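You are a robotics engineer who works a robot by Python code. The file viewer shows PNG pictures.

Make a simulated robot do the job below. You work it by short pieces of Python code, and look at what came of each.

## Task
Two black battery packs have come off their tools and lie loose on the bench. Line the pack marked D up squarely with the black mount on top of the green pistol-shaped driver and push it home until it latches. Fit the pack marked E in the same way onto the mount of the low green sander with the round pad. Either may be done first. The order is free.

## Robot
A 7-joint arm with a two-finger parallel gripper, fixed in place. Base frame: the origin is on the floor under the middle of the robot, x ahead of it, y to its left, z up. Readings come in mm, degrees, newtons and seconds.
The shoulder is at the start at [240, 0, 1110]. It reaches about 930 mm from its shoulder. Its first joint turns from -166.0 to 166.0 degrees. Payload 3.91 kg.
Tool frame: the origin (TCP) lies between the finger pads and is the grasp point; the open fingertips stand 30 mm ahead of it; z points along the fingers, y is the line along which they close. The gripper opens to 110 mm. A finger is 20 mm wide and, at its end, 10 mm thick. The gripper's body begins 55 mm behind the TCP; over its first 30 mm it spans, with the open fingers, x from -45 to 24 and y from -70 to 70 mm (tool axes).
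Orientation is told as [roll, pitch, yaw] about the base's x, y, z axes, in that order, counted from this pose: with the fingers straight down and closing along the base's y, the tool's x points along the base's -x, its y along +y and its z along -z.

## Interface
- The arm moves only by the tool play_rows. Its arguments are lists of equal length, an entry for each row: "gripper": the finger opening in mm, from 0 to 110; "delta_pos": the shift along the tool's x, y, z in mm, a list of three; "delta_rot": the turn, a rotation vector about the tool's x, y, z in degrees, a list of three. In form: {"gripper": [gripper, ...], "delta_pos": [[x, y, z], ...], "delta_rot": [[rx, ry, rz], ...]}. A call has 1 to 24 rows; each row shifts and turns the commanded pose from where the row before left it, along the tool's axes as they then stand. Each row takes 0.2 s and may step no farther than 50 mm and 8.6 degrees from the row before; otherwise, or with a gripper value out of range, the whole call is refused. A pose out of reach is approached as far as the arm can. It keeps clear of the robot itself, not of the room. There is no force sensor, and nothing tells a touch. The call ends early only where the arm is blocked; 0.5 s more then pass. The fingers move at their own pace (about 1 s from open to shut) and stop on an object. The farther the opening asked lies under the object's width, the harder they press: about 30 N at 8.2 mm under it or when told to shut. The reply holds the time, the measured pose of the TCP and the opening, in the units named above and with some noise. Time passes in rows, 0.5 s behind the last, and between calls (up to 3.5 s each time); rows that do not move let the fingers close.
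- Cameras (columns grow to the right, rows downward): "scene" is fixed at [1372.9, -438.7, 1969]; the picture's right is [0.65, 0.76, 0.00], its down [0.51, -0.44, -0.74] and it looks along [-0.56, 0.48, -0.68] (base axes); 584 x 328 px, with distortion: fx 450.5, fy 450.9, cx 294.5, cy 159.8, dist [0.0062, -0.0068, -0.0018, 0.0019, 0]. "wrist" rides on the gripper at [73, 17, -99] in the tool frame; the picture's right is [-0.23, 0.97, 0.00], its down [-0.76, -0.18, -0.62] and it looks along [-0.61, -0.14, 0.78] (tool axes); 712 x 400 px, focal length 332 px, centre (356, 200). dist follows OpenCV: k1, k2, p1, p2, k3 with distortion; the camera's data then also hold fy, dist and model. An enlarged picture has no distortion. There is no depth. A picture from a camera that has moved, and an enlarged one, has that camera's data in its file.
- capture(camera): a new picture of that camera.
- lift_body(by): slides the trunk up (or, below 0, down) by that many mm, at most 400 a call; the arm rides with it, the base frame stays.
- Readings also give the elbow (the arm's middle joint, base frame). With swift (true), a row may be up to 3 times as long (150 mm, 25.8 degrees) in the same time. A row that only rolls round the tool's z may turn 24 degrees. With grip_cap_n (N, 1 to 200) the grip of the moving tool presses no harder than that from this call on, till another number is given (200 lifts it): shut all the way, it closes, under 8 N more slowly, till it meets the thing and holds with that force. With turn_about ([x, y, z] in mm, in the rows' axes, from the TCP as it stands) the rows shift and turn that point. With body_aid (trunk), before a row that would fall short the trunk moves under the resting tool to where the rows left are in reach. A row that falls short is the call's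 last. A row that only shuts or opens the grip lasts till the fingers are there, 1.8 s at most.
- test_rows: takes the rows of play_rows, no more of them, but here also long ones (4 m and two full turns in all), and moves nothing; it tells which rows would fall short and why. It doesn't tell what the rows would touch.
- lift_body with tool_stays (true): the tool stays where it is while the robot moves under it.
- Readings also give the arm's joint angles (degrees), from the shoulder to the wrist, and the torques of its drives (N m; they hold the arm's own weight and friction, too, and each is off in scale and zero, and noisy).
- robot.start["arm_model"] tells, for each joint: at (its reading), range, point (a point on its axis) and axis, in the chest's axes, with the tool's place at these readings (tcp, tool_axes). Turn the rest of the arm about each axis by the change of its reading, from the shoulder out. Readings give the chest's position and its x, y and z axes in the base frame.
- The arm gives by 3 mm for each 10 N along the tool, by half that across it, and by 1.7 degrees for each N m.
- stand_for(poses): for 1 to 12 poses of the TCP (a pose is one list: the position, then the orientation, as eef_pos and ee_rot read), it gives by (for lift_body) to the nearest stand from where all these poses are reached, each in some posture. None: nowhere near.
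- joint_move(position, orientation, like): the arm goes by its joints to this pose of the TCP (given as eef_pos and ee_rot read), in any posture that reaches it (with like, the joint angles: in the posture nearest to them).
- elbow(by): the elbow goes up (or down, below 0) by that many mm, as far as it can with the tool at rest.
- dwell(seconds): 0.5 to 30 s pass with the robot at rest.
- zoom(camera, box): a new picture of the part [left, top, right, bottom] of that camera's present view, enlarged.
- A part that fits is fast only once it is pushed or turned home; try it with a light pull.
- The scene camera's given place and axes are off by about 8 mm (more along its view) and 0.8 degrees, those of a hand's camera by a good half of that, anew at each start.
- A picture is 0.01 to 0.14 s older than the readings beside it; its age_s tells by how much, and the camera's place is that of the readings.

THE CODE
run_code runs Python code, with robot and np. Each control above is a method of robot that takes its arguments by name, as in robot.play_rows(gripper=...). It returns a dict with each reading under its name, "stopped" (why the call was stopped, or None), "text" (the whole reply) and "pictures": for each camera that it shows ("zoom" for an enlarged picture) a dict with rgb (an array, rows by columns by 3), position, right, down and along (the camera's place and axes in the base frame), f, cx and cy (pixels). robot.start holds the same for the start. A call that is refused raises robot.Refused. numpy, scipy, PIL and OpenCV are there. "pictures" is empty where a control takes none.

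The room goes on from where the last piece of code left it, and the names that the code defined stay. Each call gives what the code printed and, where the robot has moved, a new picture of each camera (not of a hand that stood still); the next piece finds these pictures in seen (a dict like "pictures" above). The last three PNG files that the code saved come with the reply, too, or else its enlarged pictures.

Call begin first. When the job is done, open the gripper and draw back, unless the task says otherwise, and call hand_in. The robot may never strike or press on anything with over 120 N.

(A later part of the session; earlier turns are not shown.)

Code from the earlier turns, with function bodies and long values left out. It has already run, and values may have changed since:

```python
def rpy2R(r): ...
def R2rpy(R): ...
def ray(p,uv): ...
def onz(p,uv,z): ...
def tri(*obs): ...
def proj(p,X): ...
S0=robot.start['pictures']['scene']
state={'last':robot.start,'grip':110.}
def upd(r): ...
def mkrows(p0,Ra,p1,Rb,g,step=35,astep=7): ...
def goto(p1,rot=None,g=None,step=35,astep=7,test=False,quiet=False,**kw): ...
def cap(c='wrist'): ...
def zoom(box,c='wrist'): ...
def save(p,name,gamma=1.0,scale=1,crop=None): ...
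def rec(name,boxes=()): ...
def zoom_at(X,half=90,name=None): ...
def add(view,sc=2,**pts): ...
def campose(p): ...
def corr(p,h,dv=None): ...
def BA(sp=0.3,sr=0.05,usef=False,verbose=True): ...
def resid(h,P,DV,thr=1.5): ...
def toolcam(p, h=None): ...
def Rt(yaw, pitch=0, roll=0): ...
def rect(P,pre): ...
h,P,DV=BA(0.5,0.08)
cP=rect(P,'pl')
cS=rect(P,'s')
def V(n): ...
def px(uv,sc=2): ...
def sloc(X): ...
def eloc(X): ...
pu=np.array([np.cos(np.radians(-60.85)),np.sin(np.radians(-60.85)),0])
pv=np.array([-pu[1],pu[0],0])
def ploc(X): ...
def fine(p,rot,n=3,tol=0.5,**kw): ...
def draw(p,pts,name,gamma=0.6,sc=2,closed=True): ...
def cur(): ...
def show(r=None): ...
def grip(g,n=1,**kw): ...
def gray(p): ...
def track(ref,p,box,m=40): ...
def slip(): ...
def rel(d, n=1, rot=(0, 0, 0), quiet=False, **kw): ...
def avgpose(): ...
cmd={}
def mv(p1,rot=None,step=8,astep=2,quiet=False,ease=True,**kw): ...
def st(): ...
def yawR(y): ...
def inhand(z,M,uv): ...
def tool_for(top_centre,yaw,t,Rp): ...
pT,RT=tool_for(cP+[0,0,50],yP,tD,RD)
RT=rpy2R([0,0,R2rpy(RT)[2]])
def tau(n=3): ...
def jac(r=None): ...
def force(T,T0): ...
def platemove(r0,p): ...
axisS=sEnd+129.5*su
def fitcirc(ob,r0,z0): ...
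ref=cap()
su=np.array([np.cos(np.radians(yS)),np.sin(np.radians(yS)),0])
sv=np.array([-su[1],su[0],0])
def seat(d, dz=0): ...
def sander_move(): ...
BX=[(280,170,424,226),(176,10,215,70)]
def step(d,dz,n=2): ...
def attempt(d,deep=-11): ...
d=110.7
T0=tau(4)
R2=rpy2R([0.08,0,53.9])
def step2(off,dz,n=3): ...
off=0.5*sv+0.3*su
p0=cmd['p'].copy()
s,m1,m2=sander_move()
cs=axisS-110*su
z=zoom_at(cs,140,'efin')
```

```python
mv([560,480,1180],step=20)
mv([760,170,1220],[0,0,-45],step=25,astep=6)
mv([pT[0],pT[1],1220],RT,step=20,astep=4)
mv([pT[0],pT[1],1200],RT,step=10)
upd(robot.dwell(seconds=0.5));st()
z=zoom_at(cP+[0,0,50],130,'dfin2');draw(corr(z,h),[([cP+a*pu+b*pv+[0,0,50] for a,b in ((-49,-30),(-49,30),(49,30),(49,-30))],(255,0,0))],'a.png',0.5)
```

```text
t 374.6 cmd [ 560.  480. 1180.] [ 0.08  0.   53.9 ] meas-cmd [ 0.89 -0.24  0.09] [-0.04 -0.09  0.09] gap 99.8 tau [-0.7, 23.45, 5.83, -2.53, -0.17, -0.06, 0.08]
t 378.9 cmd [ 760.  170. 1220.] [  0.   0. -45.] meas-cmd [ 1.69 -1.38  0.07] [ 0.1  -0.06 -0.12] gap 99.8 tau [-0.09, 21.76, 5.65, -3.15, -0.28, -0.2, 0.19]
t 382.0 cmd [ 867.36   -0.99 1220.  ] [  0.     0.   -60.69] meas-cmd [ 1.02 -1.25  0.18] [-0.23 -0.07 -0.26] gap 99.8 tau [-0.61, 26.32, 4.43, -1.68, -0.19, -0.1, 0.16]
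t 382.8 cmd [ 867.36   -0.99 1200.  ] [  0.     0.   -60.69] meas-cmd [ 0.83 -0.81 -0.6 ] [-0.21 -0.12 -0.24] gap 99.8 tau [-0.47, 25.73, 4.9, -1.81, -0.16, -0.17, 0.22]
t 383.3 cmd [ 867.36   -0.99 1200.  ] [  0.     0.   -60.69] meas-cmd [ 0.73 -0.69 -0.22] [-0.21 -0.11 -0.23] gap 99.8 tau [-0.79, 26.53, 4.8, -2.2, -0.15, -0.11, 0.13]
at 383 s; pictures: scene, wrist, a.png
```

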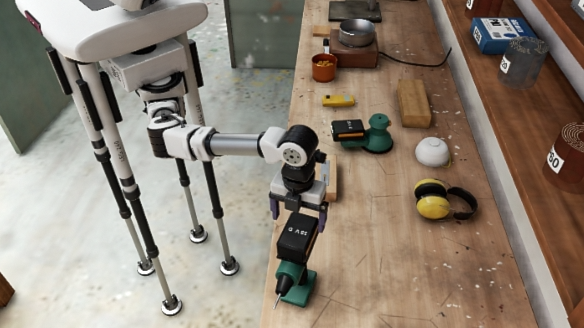

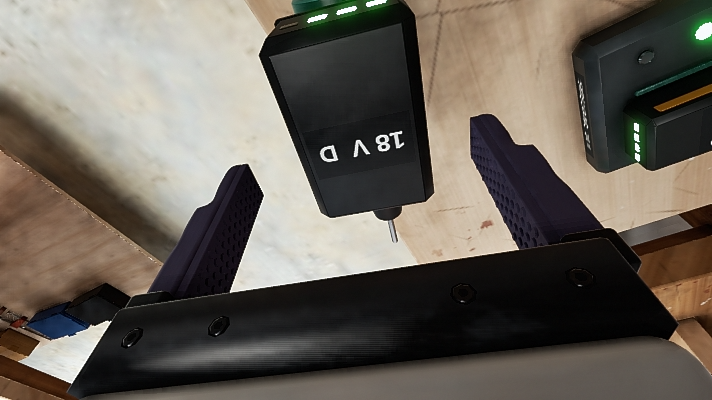

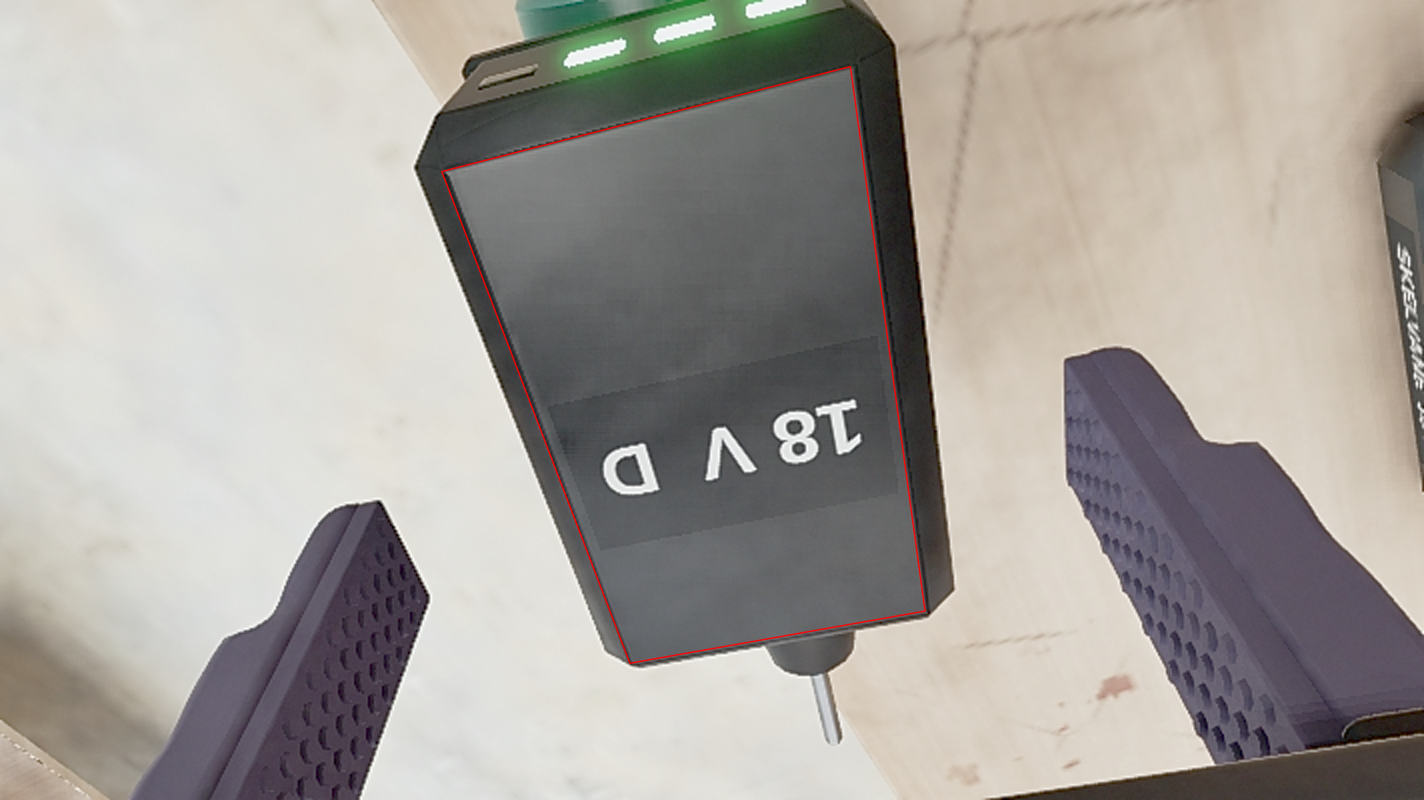

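```python
cmd['p']=cmd['p']+np.array([1.0,-0.8,0]);cmd['R']=rpy2R(R2rpy(cmd['R'])+[-0.1,-0.05,-0.15])
zg=1135
mv([pT[0],pT[1],zg],RT,step=8)
T0=tau(3)
grip(78);grip(0);upd(robot.dwell(seconds=0.5));st()
ref=cap();BX=[(278,28,410,76),(300,205,432,255)]
szD0=zoom([255,200,345,310],'scene');save(szD0,'a.png',0.6,2)
def stepD(dz,n=2):
    mv([pT[0],pT[1],zg+dz],step=1.5,quiet=True);T=tau(n);st();F=force(T,T0)
    s=zoom([255,200,345,310],'scene');m1=track(szD0,s,(228,270,330,324),m=12);m2=track(szD0,s,(215,205,290,262),m=12)
    print('   dz',dz,'F',np.array([F@pu,F@pv,F[2]]),'foot',m1,'nose',m2);p=slip()
    return F,s,m2,track(ref,p,BX[1])
for dz in (-4,-9,-14,-17,-19):
    F,s,m,sl=stepD(dz)
    if np.abs(m[:2]).max()>4 or abs(sl[1])>1.5 or F[2]>42: break
save(s,'b.png',0.6,2)
```

```text
t 385.7 cmd [ 867.36   -0.99 1135.  ] [  0.     0.   -60.69] meas-cmd [ 0.45 -1.28 -1.41] [0.2  0.06 0.22] gap 99.8 tau [-0.31, 25.41, 5.62, -1.69, -0.17, -0.17, 0.15]
t 388.0 pos [867.5, -2.0, 1133.5] campos [ 868.07   -2.28 1134.34] [  0.23   0.04 -60.43] gap 77.8 
  q [32.7, 107.5, -87.5, 62.1, -75.4, 99.9, -88.4] tau [-0.63, 25.49, 5.49, -1.94, -0.12, -0.11, 0.17]
t 389.1 pos [867.4, -2.0, 1133.5] campos [ 868.01   -2.32 1134.36] [  0.2    0.04 -60.44] gap 71.5 
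  q [32.7, 107.5, -87.5, 62.1, -75.4, 100.0, -88.4] tau [-0.66, 25.45, 5.55, -1.76, -0.18, -0.13, 0.13]
t 389.6 cmd [ 867.36   -0.99 1135.  ] [  0.     0.   -60.69] meas-cmd [ 0.34 -1.17 -1.07] [0.2  0.07 0.22] gap 71.5 tau [-0.62, 25.61, 5.23, -1.84, -0.18, -0.09, 0.14]
t 391.8 cmd [ 867.36   -0.99 1131.  ] [  0.     0.   -60.69] meas-cmd [ 0.3  -1.13  2.93] [0.2  0.06 0.22] gap 71.5 tau [-2.2, 19.96, 3.75, 0.81, 0.72, -0.01, 0.2]
   dz -4 F [4.66 1.85 9.74] foot [-0.02 -0.06  1.  ] nose [-0.04 -0.06  1.  ]
  slip px [0.12 0.22 0.97] [0. 0. 1.]
t 394.1 cmd [ 867.36   -0.99 1126.  ] [  0.     0.   -60.69] meas-cmd [ 0.11 -1.13  7.94] [0.21 0.06 0.22] gap 71.5 tau [-2.37, 15.05, 2.01, 2.04, 0.99, 0.26, 0.24]
   dz -9 F [ 6.38  3.55 17.98] foot [-0.11 -0.21  1.  ] nose [-0.11 -0.19  1.  ]
  slip px [-0.    0.02  0.99] [ 0.   -0.01  1.  ]
t 396.4 cmd [ 867.36   -0.99 1121.  ] [  0.     0.   -60.69] meas-cmd [ 0.29 -0.63 13.18] [0.33 0.09 0.26] gap 71.5 tau [-1.04, 8.91, -0.45, 2.77, 0.72, 0.48, 0.19]
   dz -14 F [ 5.38  4.89 28.43] foot [-0.18 -0.59  0.99] nose [-0.53 -0.28  0.98]
  slip px [0.1  0.2  0.97] [0.02 0.04 1.  ]
t 398.0 cmd [ 867.36   -0.99 1118.  ] [  0.     0.   -60.69] meas-cmd [-0.05 -0.71 15.48] [ 0.15 -0.19  0.13] gap 71.5 tau [-1.53, 5.28, -1.74, 3.41, 1.2, 0.47, 0.16]
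   dz -17 F [ 6.38  4.38 34.84] foot [-0.12 -0.35  0.99] nose [-0.13 -0.33  0.99]
  slip px [-0.9   0.99  0.98] [0.12 1.08 0.99]
t 399.6 cmd [ 867.36   -0.99 1116.  ] [  0.     0.   -60.69] meas-cmd [-0.89 -0.39 15.47] [ 0.25 -0.07  0.01] gap 71.5 tau [-0.74, 4.81, -2.01, 2.91, 0.85, 0.57, 0.15]
   dz -19 F [ 5.6   5.07 35.07] foot [-0.09 -0.6   0.99] nose [-0.31 -0.57  0.99]
  slip px [-1.17  3.88  0.95] [0.42 5.82 0.94]
at 400 s; pictures: scene, wrist, a.png, b.png
```

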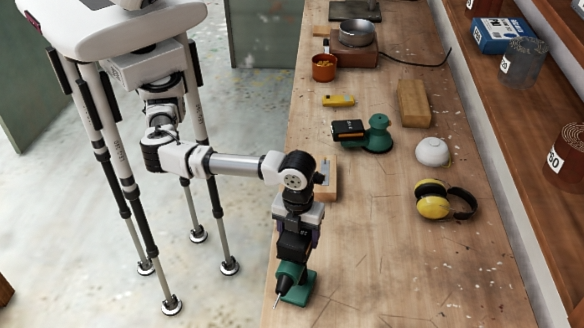

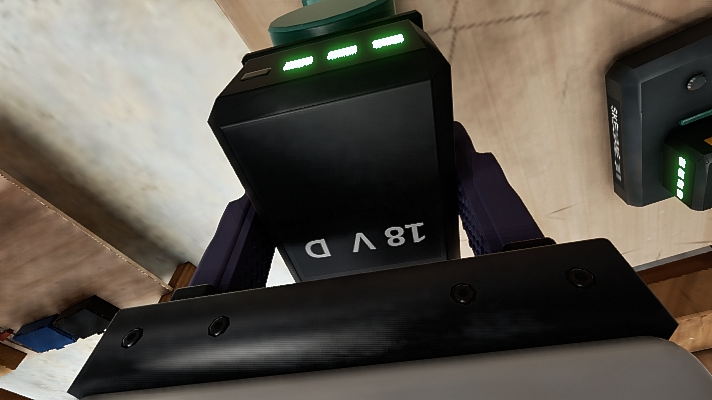

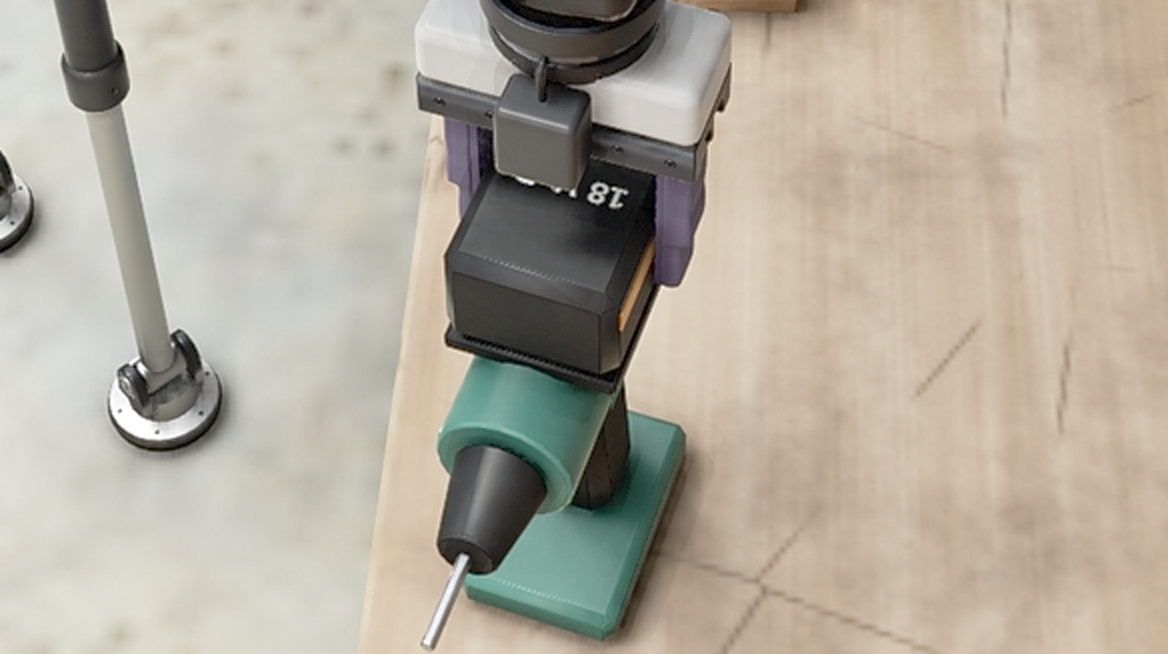

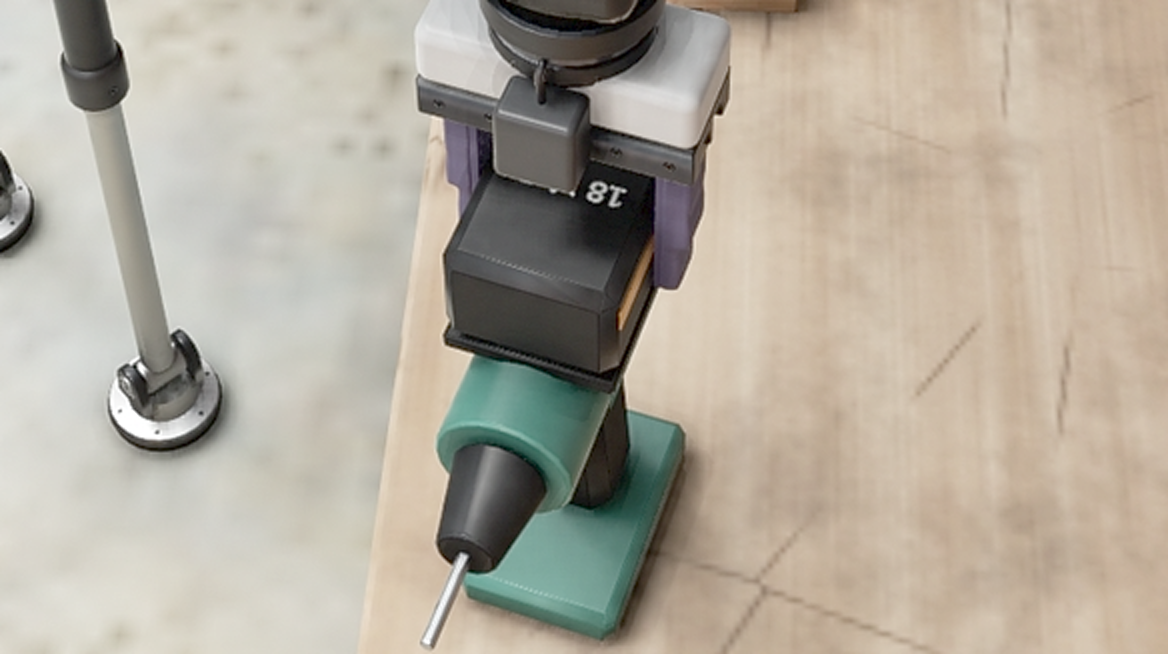

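```python
ref=cap();a1=zoom([230,0,444,120])
for dz in (-3,0,2,4,5.5):
    F,s,m,sl=stepD(dz)
    a2=zoom([230,0,444,120]);print('   plate vs hand',platemove(a1,a2))
    if np.abs(m[:2]).max()>2.5 or abs(sl[1])>2: break
save(s,'b.png',0.6,2)
```

```text
t 403.3 cmd [ 867.36   -0.99 1132.  ] [  0.     0.   -60.69] meas-cmd [-0.61 -0.25 -0.53] [ 0.15 -0.01  0.12] gap 71.8 tau [0.07, 25.75, 5.71, -2.61, -0.2, -0.21, 0.16]
   dz -3 F [-1.17 -0.49 -0.3 ] foot [-0.09 -0.39  0.99] nose [-0.11 -0.37  0.99]
  slip px [-0.09 -0.08  0.98] [-0.02  0.01  1.  ]
   plate vs hand [array([0.11, 0.03, 1.  ]), array([-0.02,  0.07,  1.  ])]
t 405.1 cmd [ 867.36   -0.99 1135.  ] [  0.     0.   -60.69] meas-cmd [ 0.69  0.15 -2.6 ] [-0.08  0.12 -0.01] gap 71.8 tau [-0.53, 31.1, 7.84, -3.16, 0.07, -0.34, 0.05]
   dz 0 F [-1.08 -1.25 -8.99] foot [0.33 0.02 0.99] nose [0.24 0.16 0.99]
  slip px [-0.04 -0.07  0.98] [-0.02  0.01  1.  ]
   plate vs hand [array([0.1 , 0.03, 1.  ]), array([-0.01,  0.09,  1.  ])]
t 406.6 cmd [ 867.36   -0.99 1137.  ] [  0.     0.   -60.69] meas-cmd [ 1.52  1.06 -4.37] [-0.1   0.41  0.05] gap 71.8 tau [-0.84, 34.73, 8.73, -2.73, -0.12, -0.13, 0.08]
   dz 2 F [ -0.19   1.01 -14.72] foot [ 1.8  -0.09  0.98] nose [1.25 0.86 0.99]
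  slip px [-0.06 -0.04  0.98] [-0.01  0.01  1.  ]
   plate vs hand [array([0.1 , 0.03, 1.  ]), array([0.  , 0.07, 1.  ])]
t 408.3 cmd [ 867.36   -0.99 1139.  ] [  0.     0.   -60.69] meas-cmd [ 1.79 -0.2  -5.08] [-0.08  0.56  0.07] gap 71.8 tau [-0.27, 35.42, 8.98, -3.35, -0.31, -0.14, 0.14]
   dz 4 F [ -0.96   0.95 -16.45] foot [ 1.66 -1.45  0.97] nose [ 1.07 -0.47  0.99]
  slip px [0.07 0.16 0.98] [-0.02  0.02  1.  ]
   plate vs hand [array([0.09, 0.02, 1.  ]), array([0.01, 0.07, 1.  ])]
t 409.9 cmd [ 867.36   -0.99 1140.5 ] [  0.     0.   -60.69] meas-cmd [ 1.68  0.03 -3.95] [-0.02  0.57  0.1 ] gap 71.8 tau [-0.56, 35.58, 9.26, -3.23, -0.27, -0.1, 0.11]
   dz 5.5 F [ -0.94   0.7  -16.28] foot [ 2.26 -2.2   0.97] nose [ 2.   -2.11  0.99]
  slip px [0.08 0.12 0.98] [-0.01  0.02  1.  ]
   plate vs hand [array([0.08, 0.02, 1.  ]), array([-0.  ,  0.08,  1.  ])]
at 410 s; pictures: scene, wrist, b.png
```

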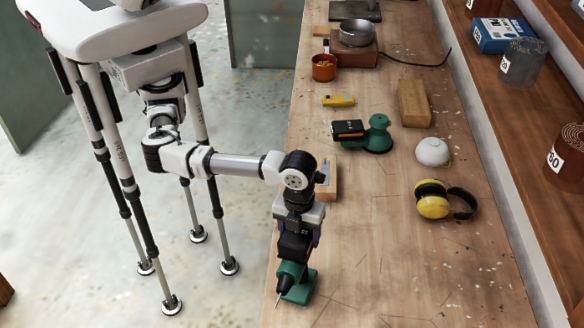

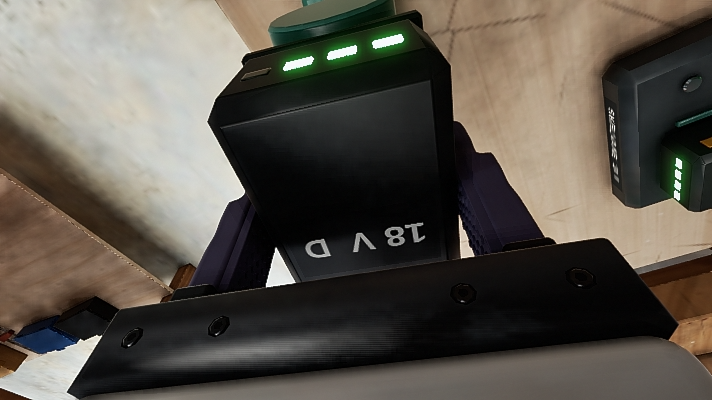

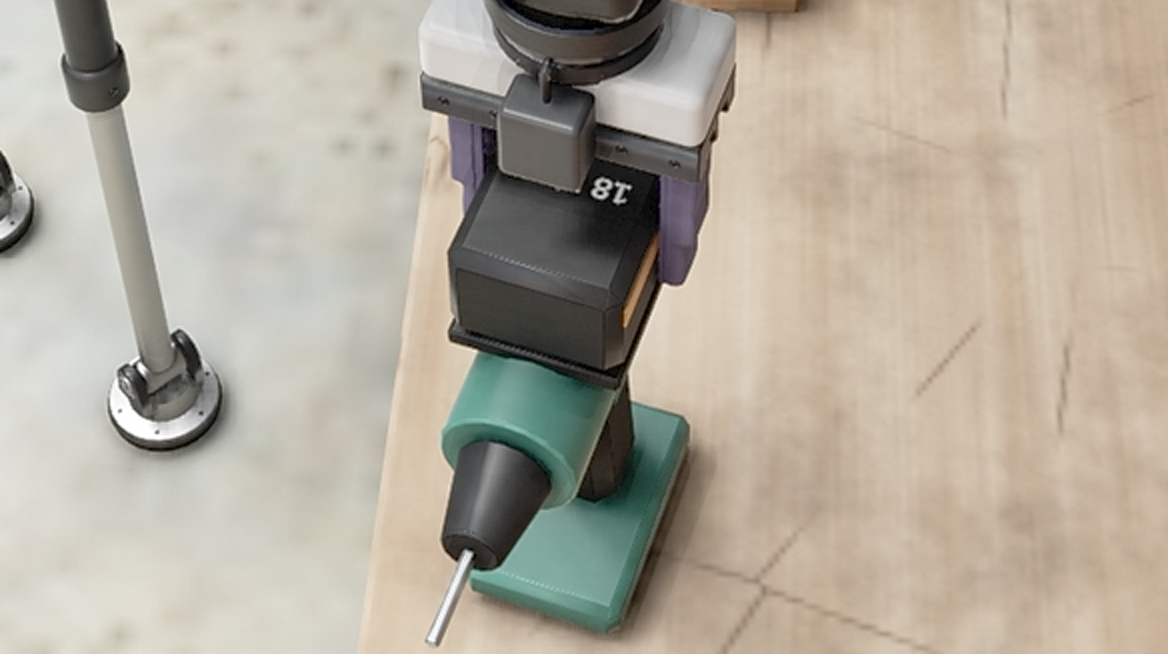

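```python
for dz in (2,-1,-3.3):
    F,s,m,sl=stepD(dz,1)
grip(82);grip(105)
mv([pT[0],pT[1],1165],step=6)
mv([pT[0],pT[1],1215],step=12)
state['grip']=110
mv([640,110,1270],[0,0,-30],step=25,astep=5)
upd(robot.dwell(seconds=3));st()
s1_=zoom([255,200,345,310],'scene');save(s1_,'a.png',0.6,2)
s2_=zoom([300,95,400,165],'scene');save(s2_,'b.png',0.6,2)
Sf=cap('scene')
save(np.hstack([np.asarray(S0['rgb'])[:,240:520],np.asarray(Sf['rgb'])[:,240:520]]),'c.png',0.9,3)
```

```text
t 411.4 cmd [ 867.36   -0.99 1137.  ] [  0.     0.   -60.69] meas-cmd [ 1.39 -0.72 -4.96] [-0.03  0.61  0.08] gap 71.8 tau [-0.29, 34.48, 8.7, -3.62, -0.29, -0.1, 0.14]
   dz 2 F [ -1.5    0.25 -14.89] foot [ 1.94 -0.42  0.97] nose [1.35 0.72 0.99]
  slip px [-0.02 -0.    0.99] [-0.01  0.02  1.  ]
t 412.7 cmd [ 867.36   -0.99 1134.  ] [  0.     0.   -60.69] meas-cmd [-0.34  0.8  -2.07] [0.03 0.44 0.1 ] gap 71.8 tau [1.27, 28.72, 6.41, -2.73, -0.6, 0.21, 0.15]
   dz -1 F [-2.16  2.52 -5.3 ] foot [ 1.93 -0.89  0.98] nose [1.23 0.04 0.99]
  slip px [-0.01 -0.    0.99] [-0.    0.02  1.  ]
t 413.7 cmd [ 867.36   -0.99 1131.7 ] [  0.     0.   -60.69] meas-cmd [0.37 1.06 0.33] [0.16 0.25 0.19] gap 71.8 tau [1.55, 26.9, 5.61, -3.18, -0.75, 0.29, 0.22]
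   dz -3.3 F [-3.29  1.61 -2.22] foot [ 1.73 -1.18  0.99] nose [ 1.32 -0.55  0.99]
  slip px [-0.01  0.03  0.99] [-0.    0.02  1.  ]
t 414.5 pos [867.0, -3.4, 1131.8] campos [ 867.8    -1.73 1132.21] [  0.11   0.25 -60.6 ] gap 81.7 
  q [32.8, 107.3, -87.5, 62.2, -75.4, 99.9, -88.3] tau [-0.44, 25.64, 5.44, -1.5, -0.19, -0.22, 0.18]
t 415.3 pos [867.3, -1.8, 1132.2] campos [ 867.2    -2.11 1132.79] [  0.16   0.17 -60.64] gap 104.8 
  q [32.8, 107.3, -87.5, 62.5, -75.4, 99.9, -88.1] tau [-0.75, 25.6, 5.25, -2.13, -0.17, -0.12, 0.12]
t 417.2 cmd [ 867.36   -0.99 1165.  ] [  0.     0.   -60.69] meas-cmd [0.59 0.02 0.88] [0.18 0.2  0.13] gap 104.8 tau [-0.6, 25.74, 5.2, -1.74, -0.11, -0.06, 0.1]
t 418.9 cmd [ 867.36   -0.99 1215.  ] [  0.     0.   -60.69] meas-cmd [ 0.45 -1.21  0.49] [0.21 0.19 0.16] gap 104.8 tau [-0.68, 25.75, 4.95, -2.12, -0.18, -0.11, 0.08]
t 421.9 cmd [ 640.  110. 1270.] [  0.   0. -30.] meas-cmd [ 0.91 -1.13  0.61] [0.39 0.06 0.35] gap 109.7 tau [-0.28, 14.97, 5.23, -4.83, -0.2, -0.07, 0.09]
t 424.9 cmd [ 640.  110. 1270.] [  0.   0. -30.] meas-cmd [ 1.27 -1.38  0.36] [0.33 0.1  0.33] gap 109.7 tau [-0.32, 15.68, 5.43, -4.96, -0.14, -0.12, 0.14]
at 425 s; pictures: scene, wrist, a.png, b.png, c.png
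```

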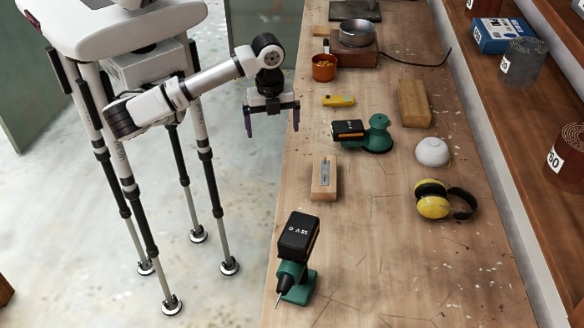

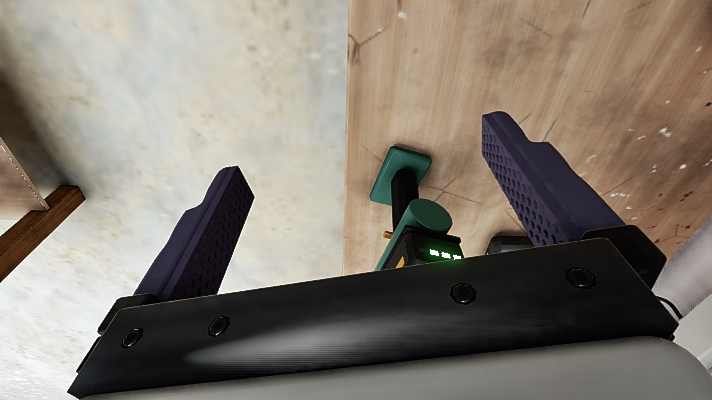

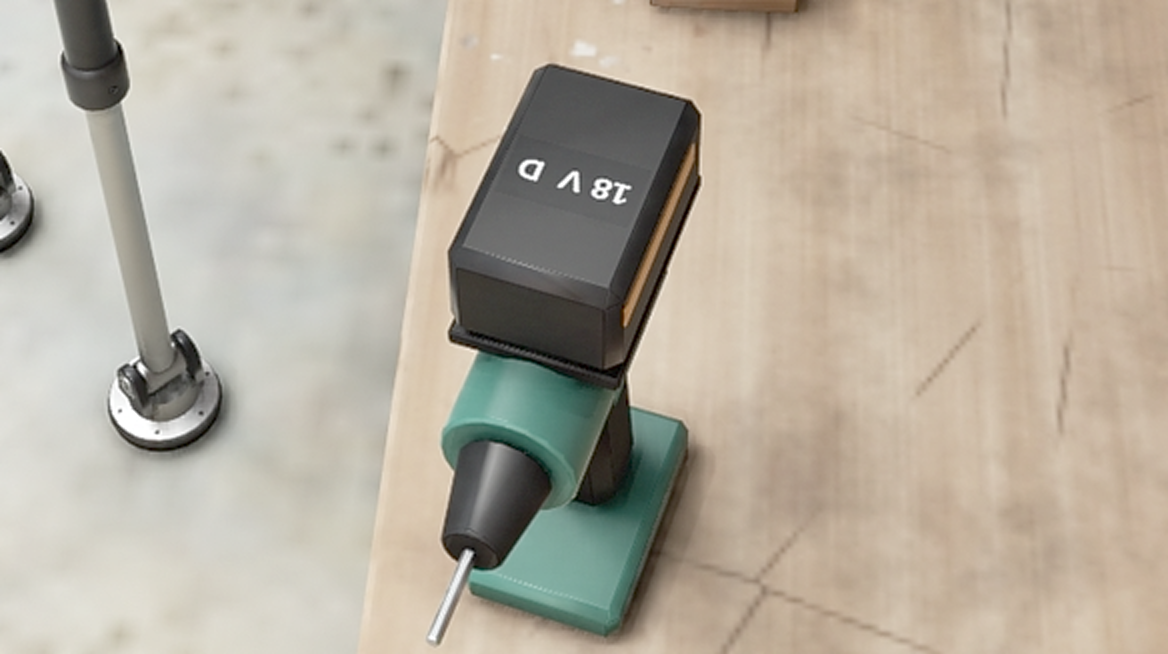

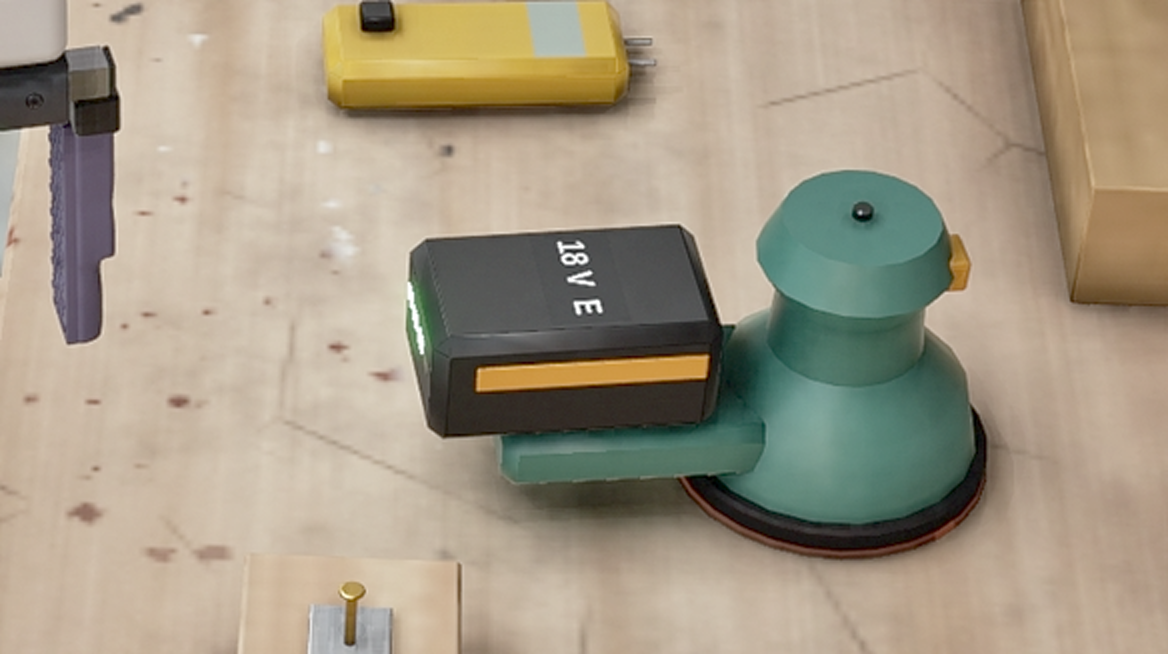

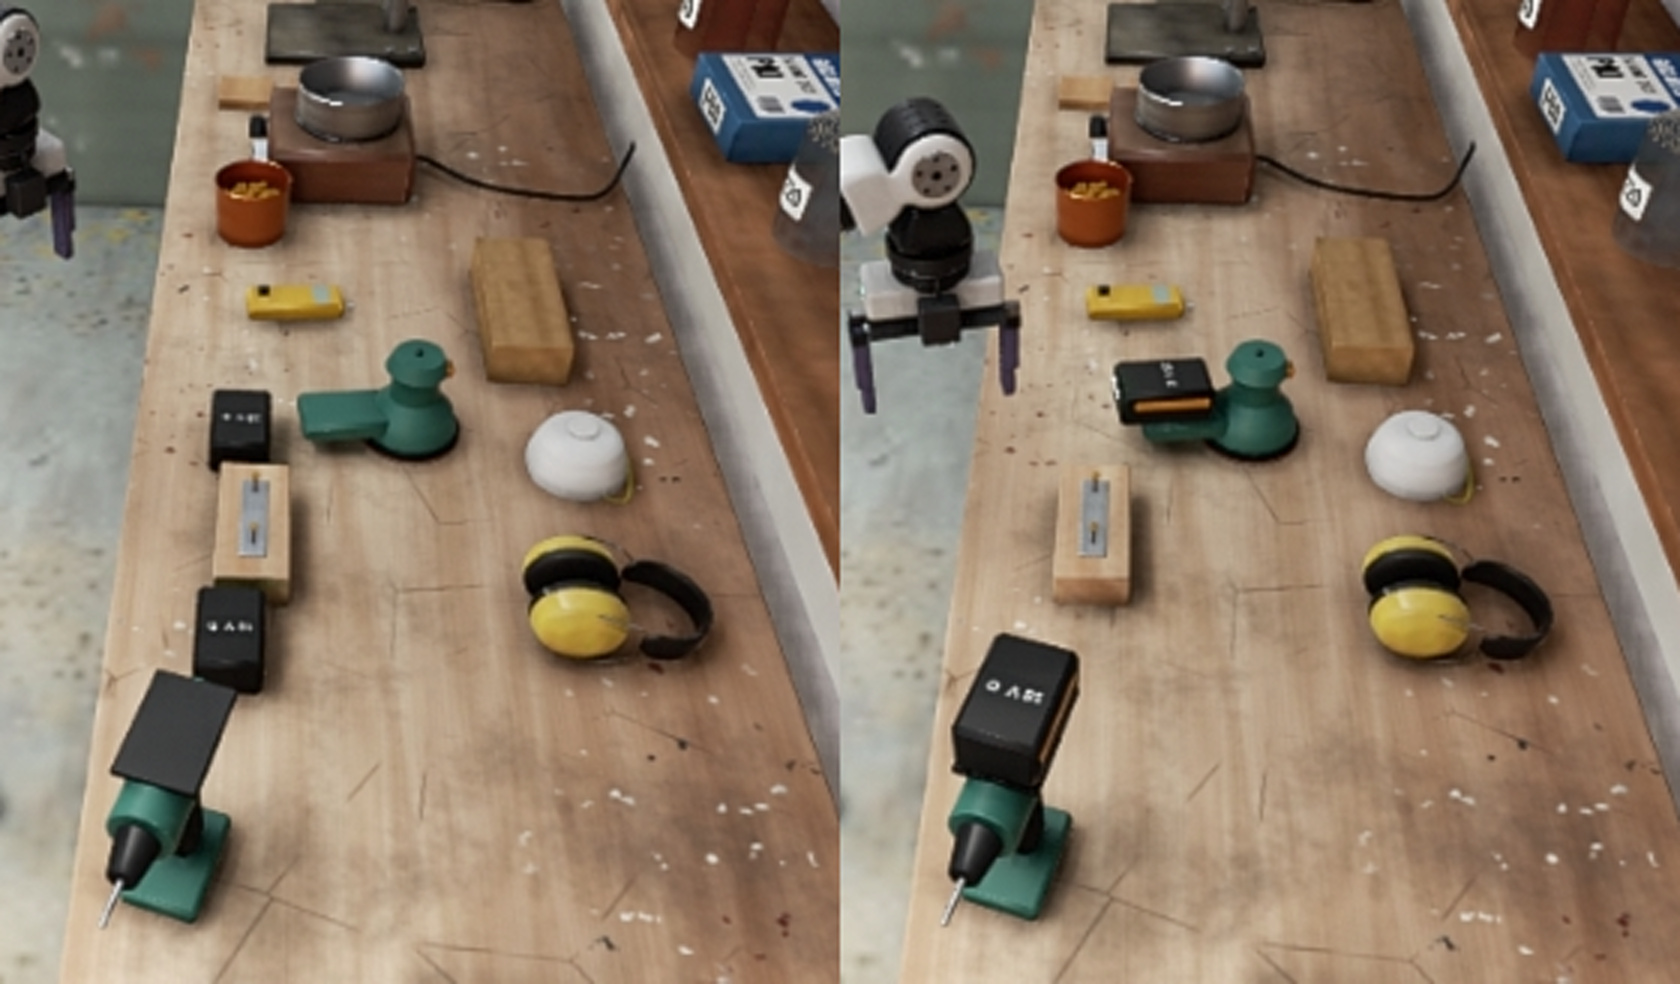

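Request:
hand_in()

```text
Handed in.
```

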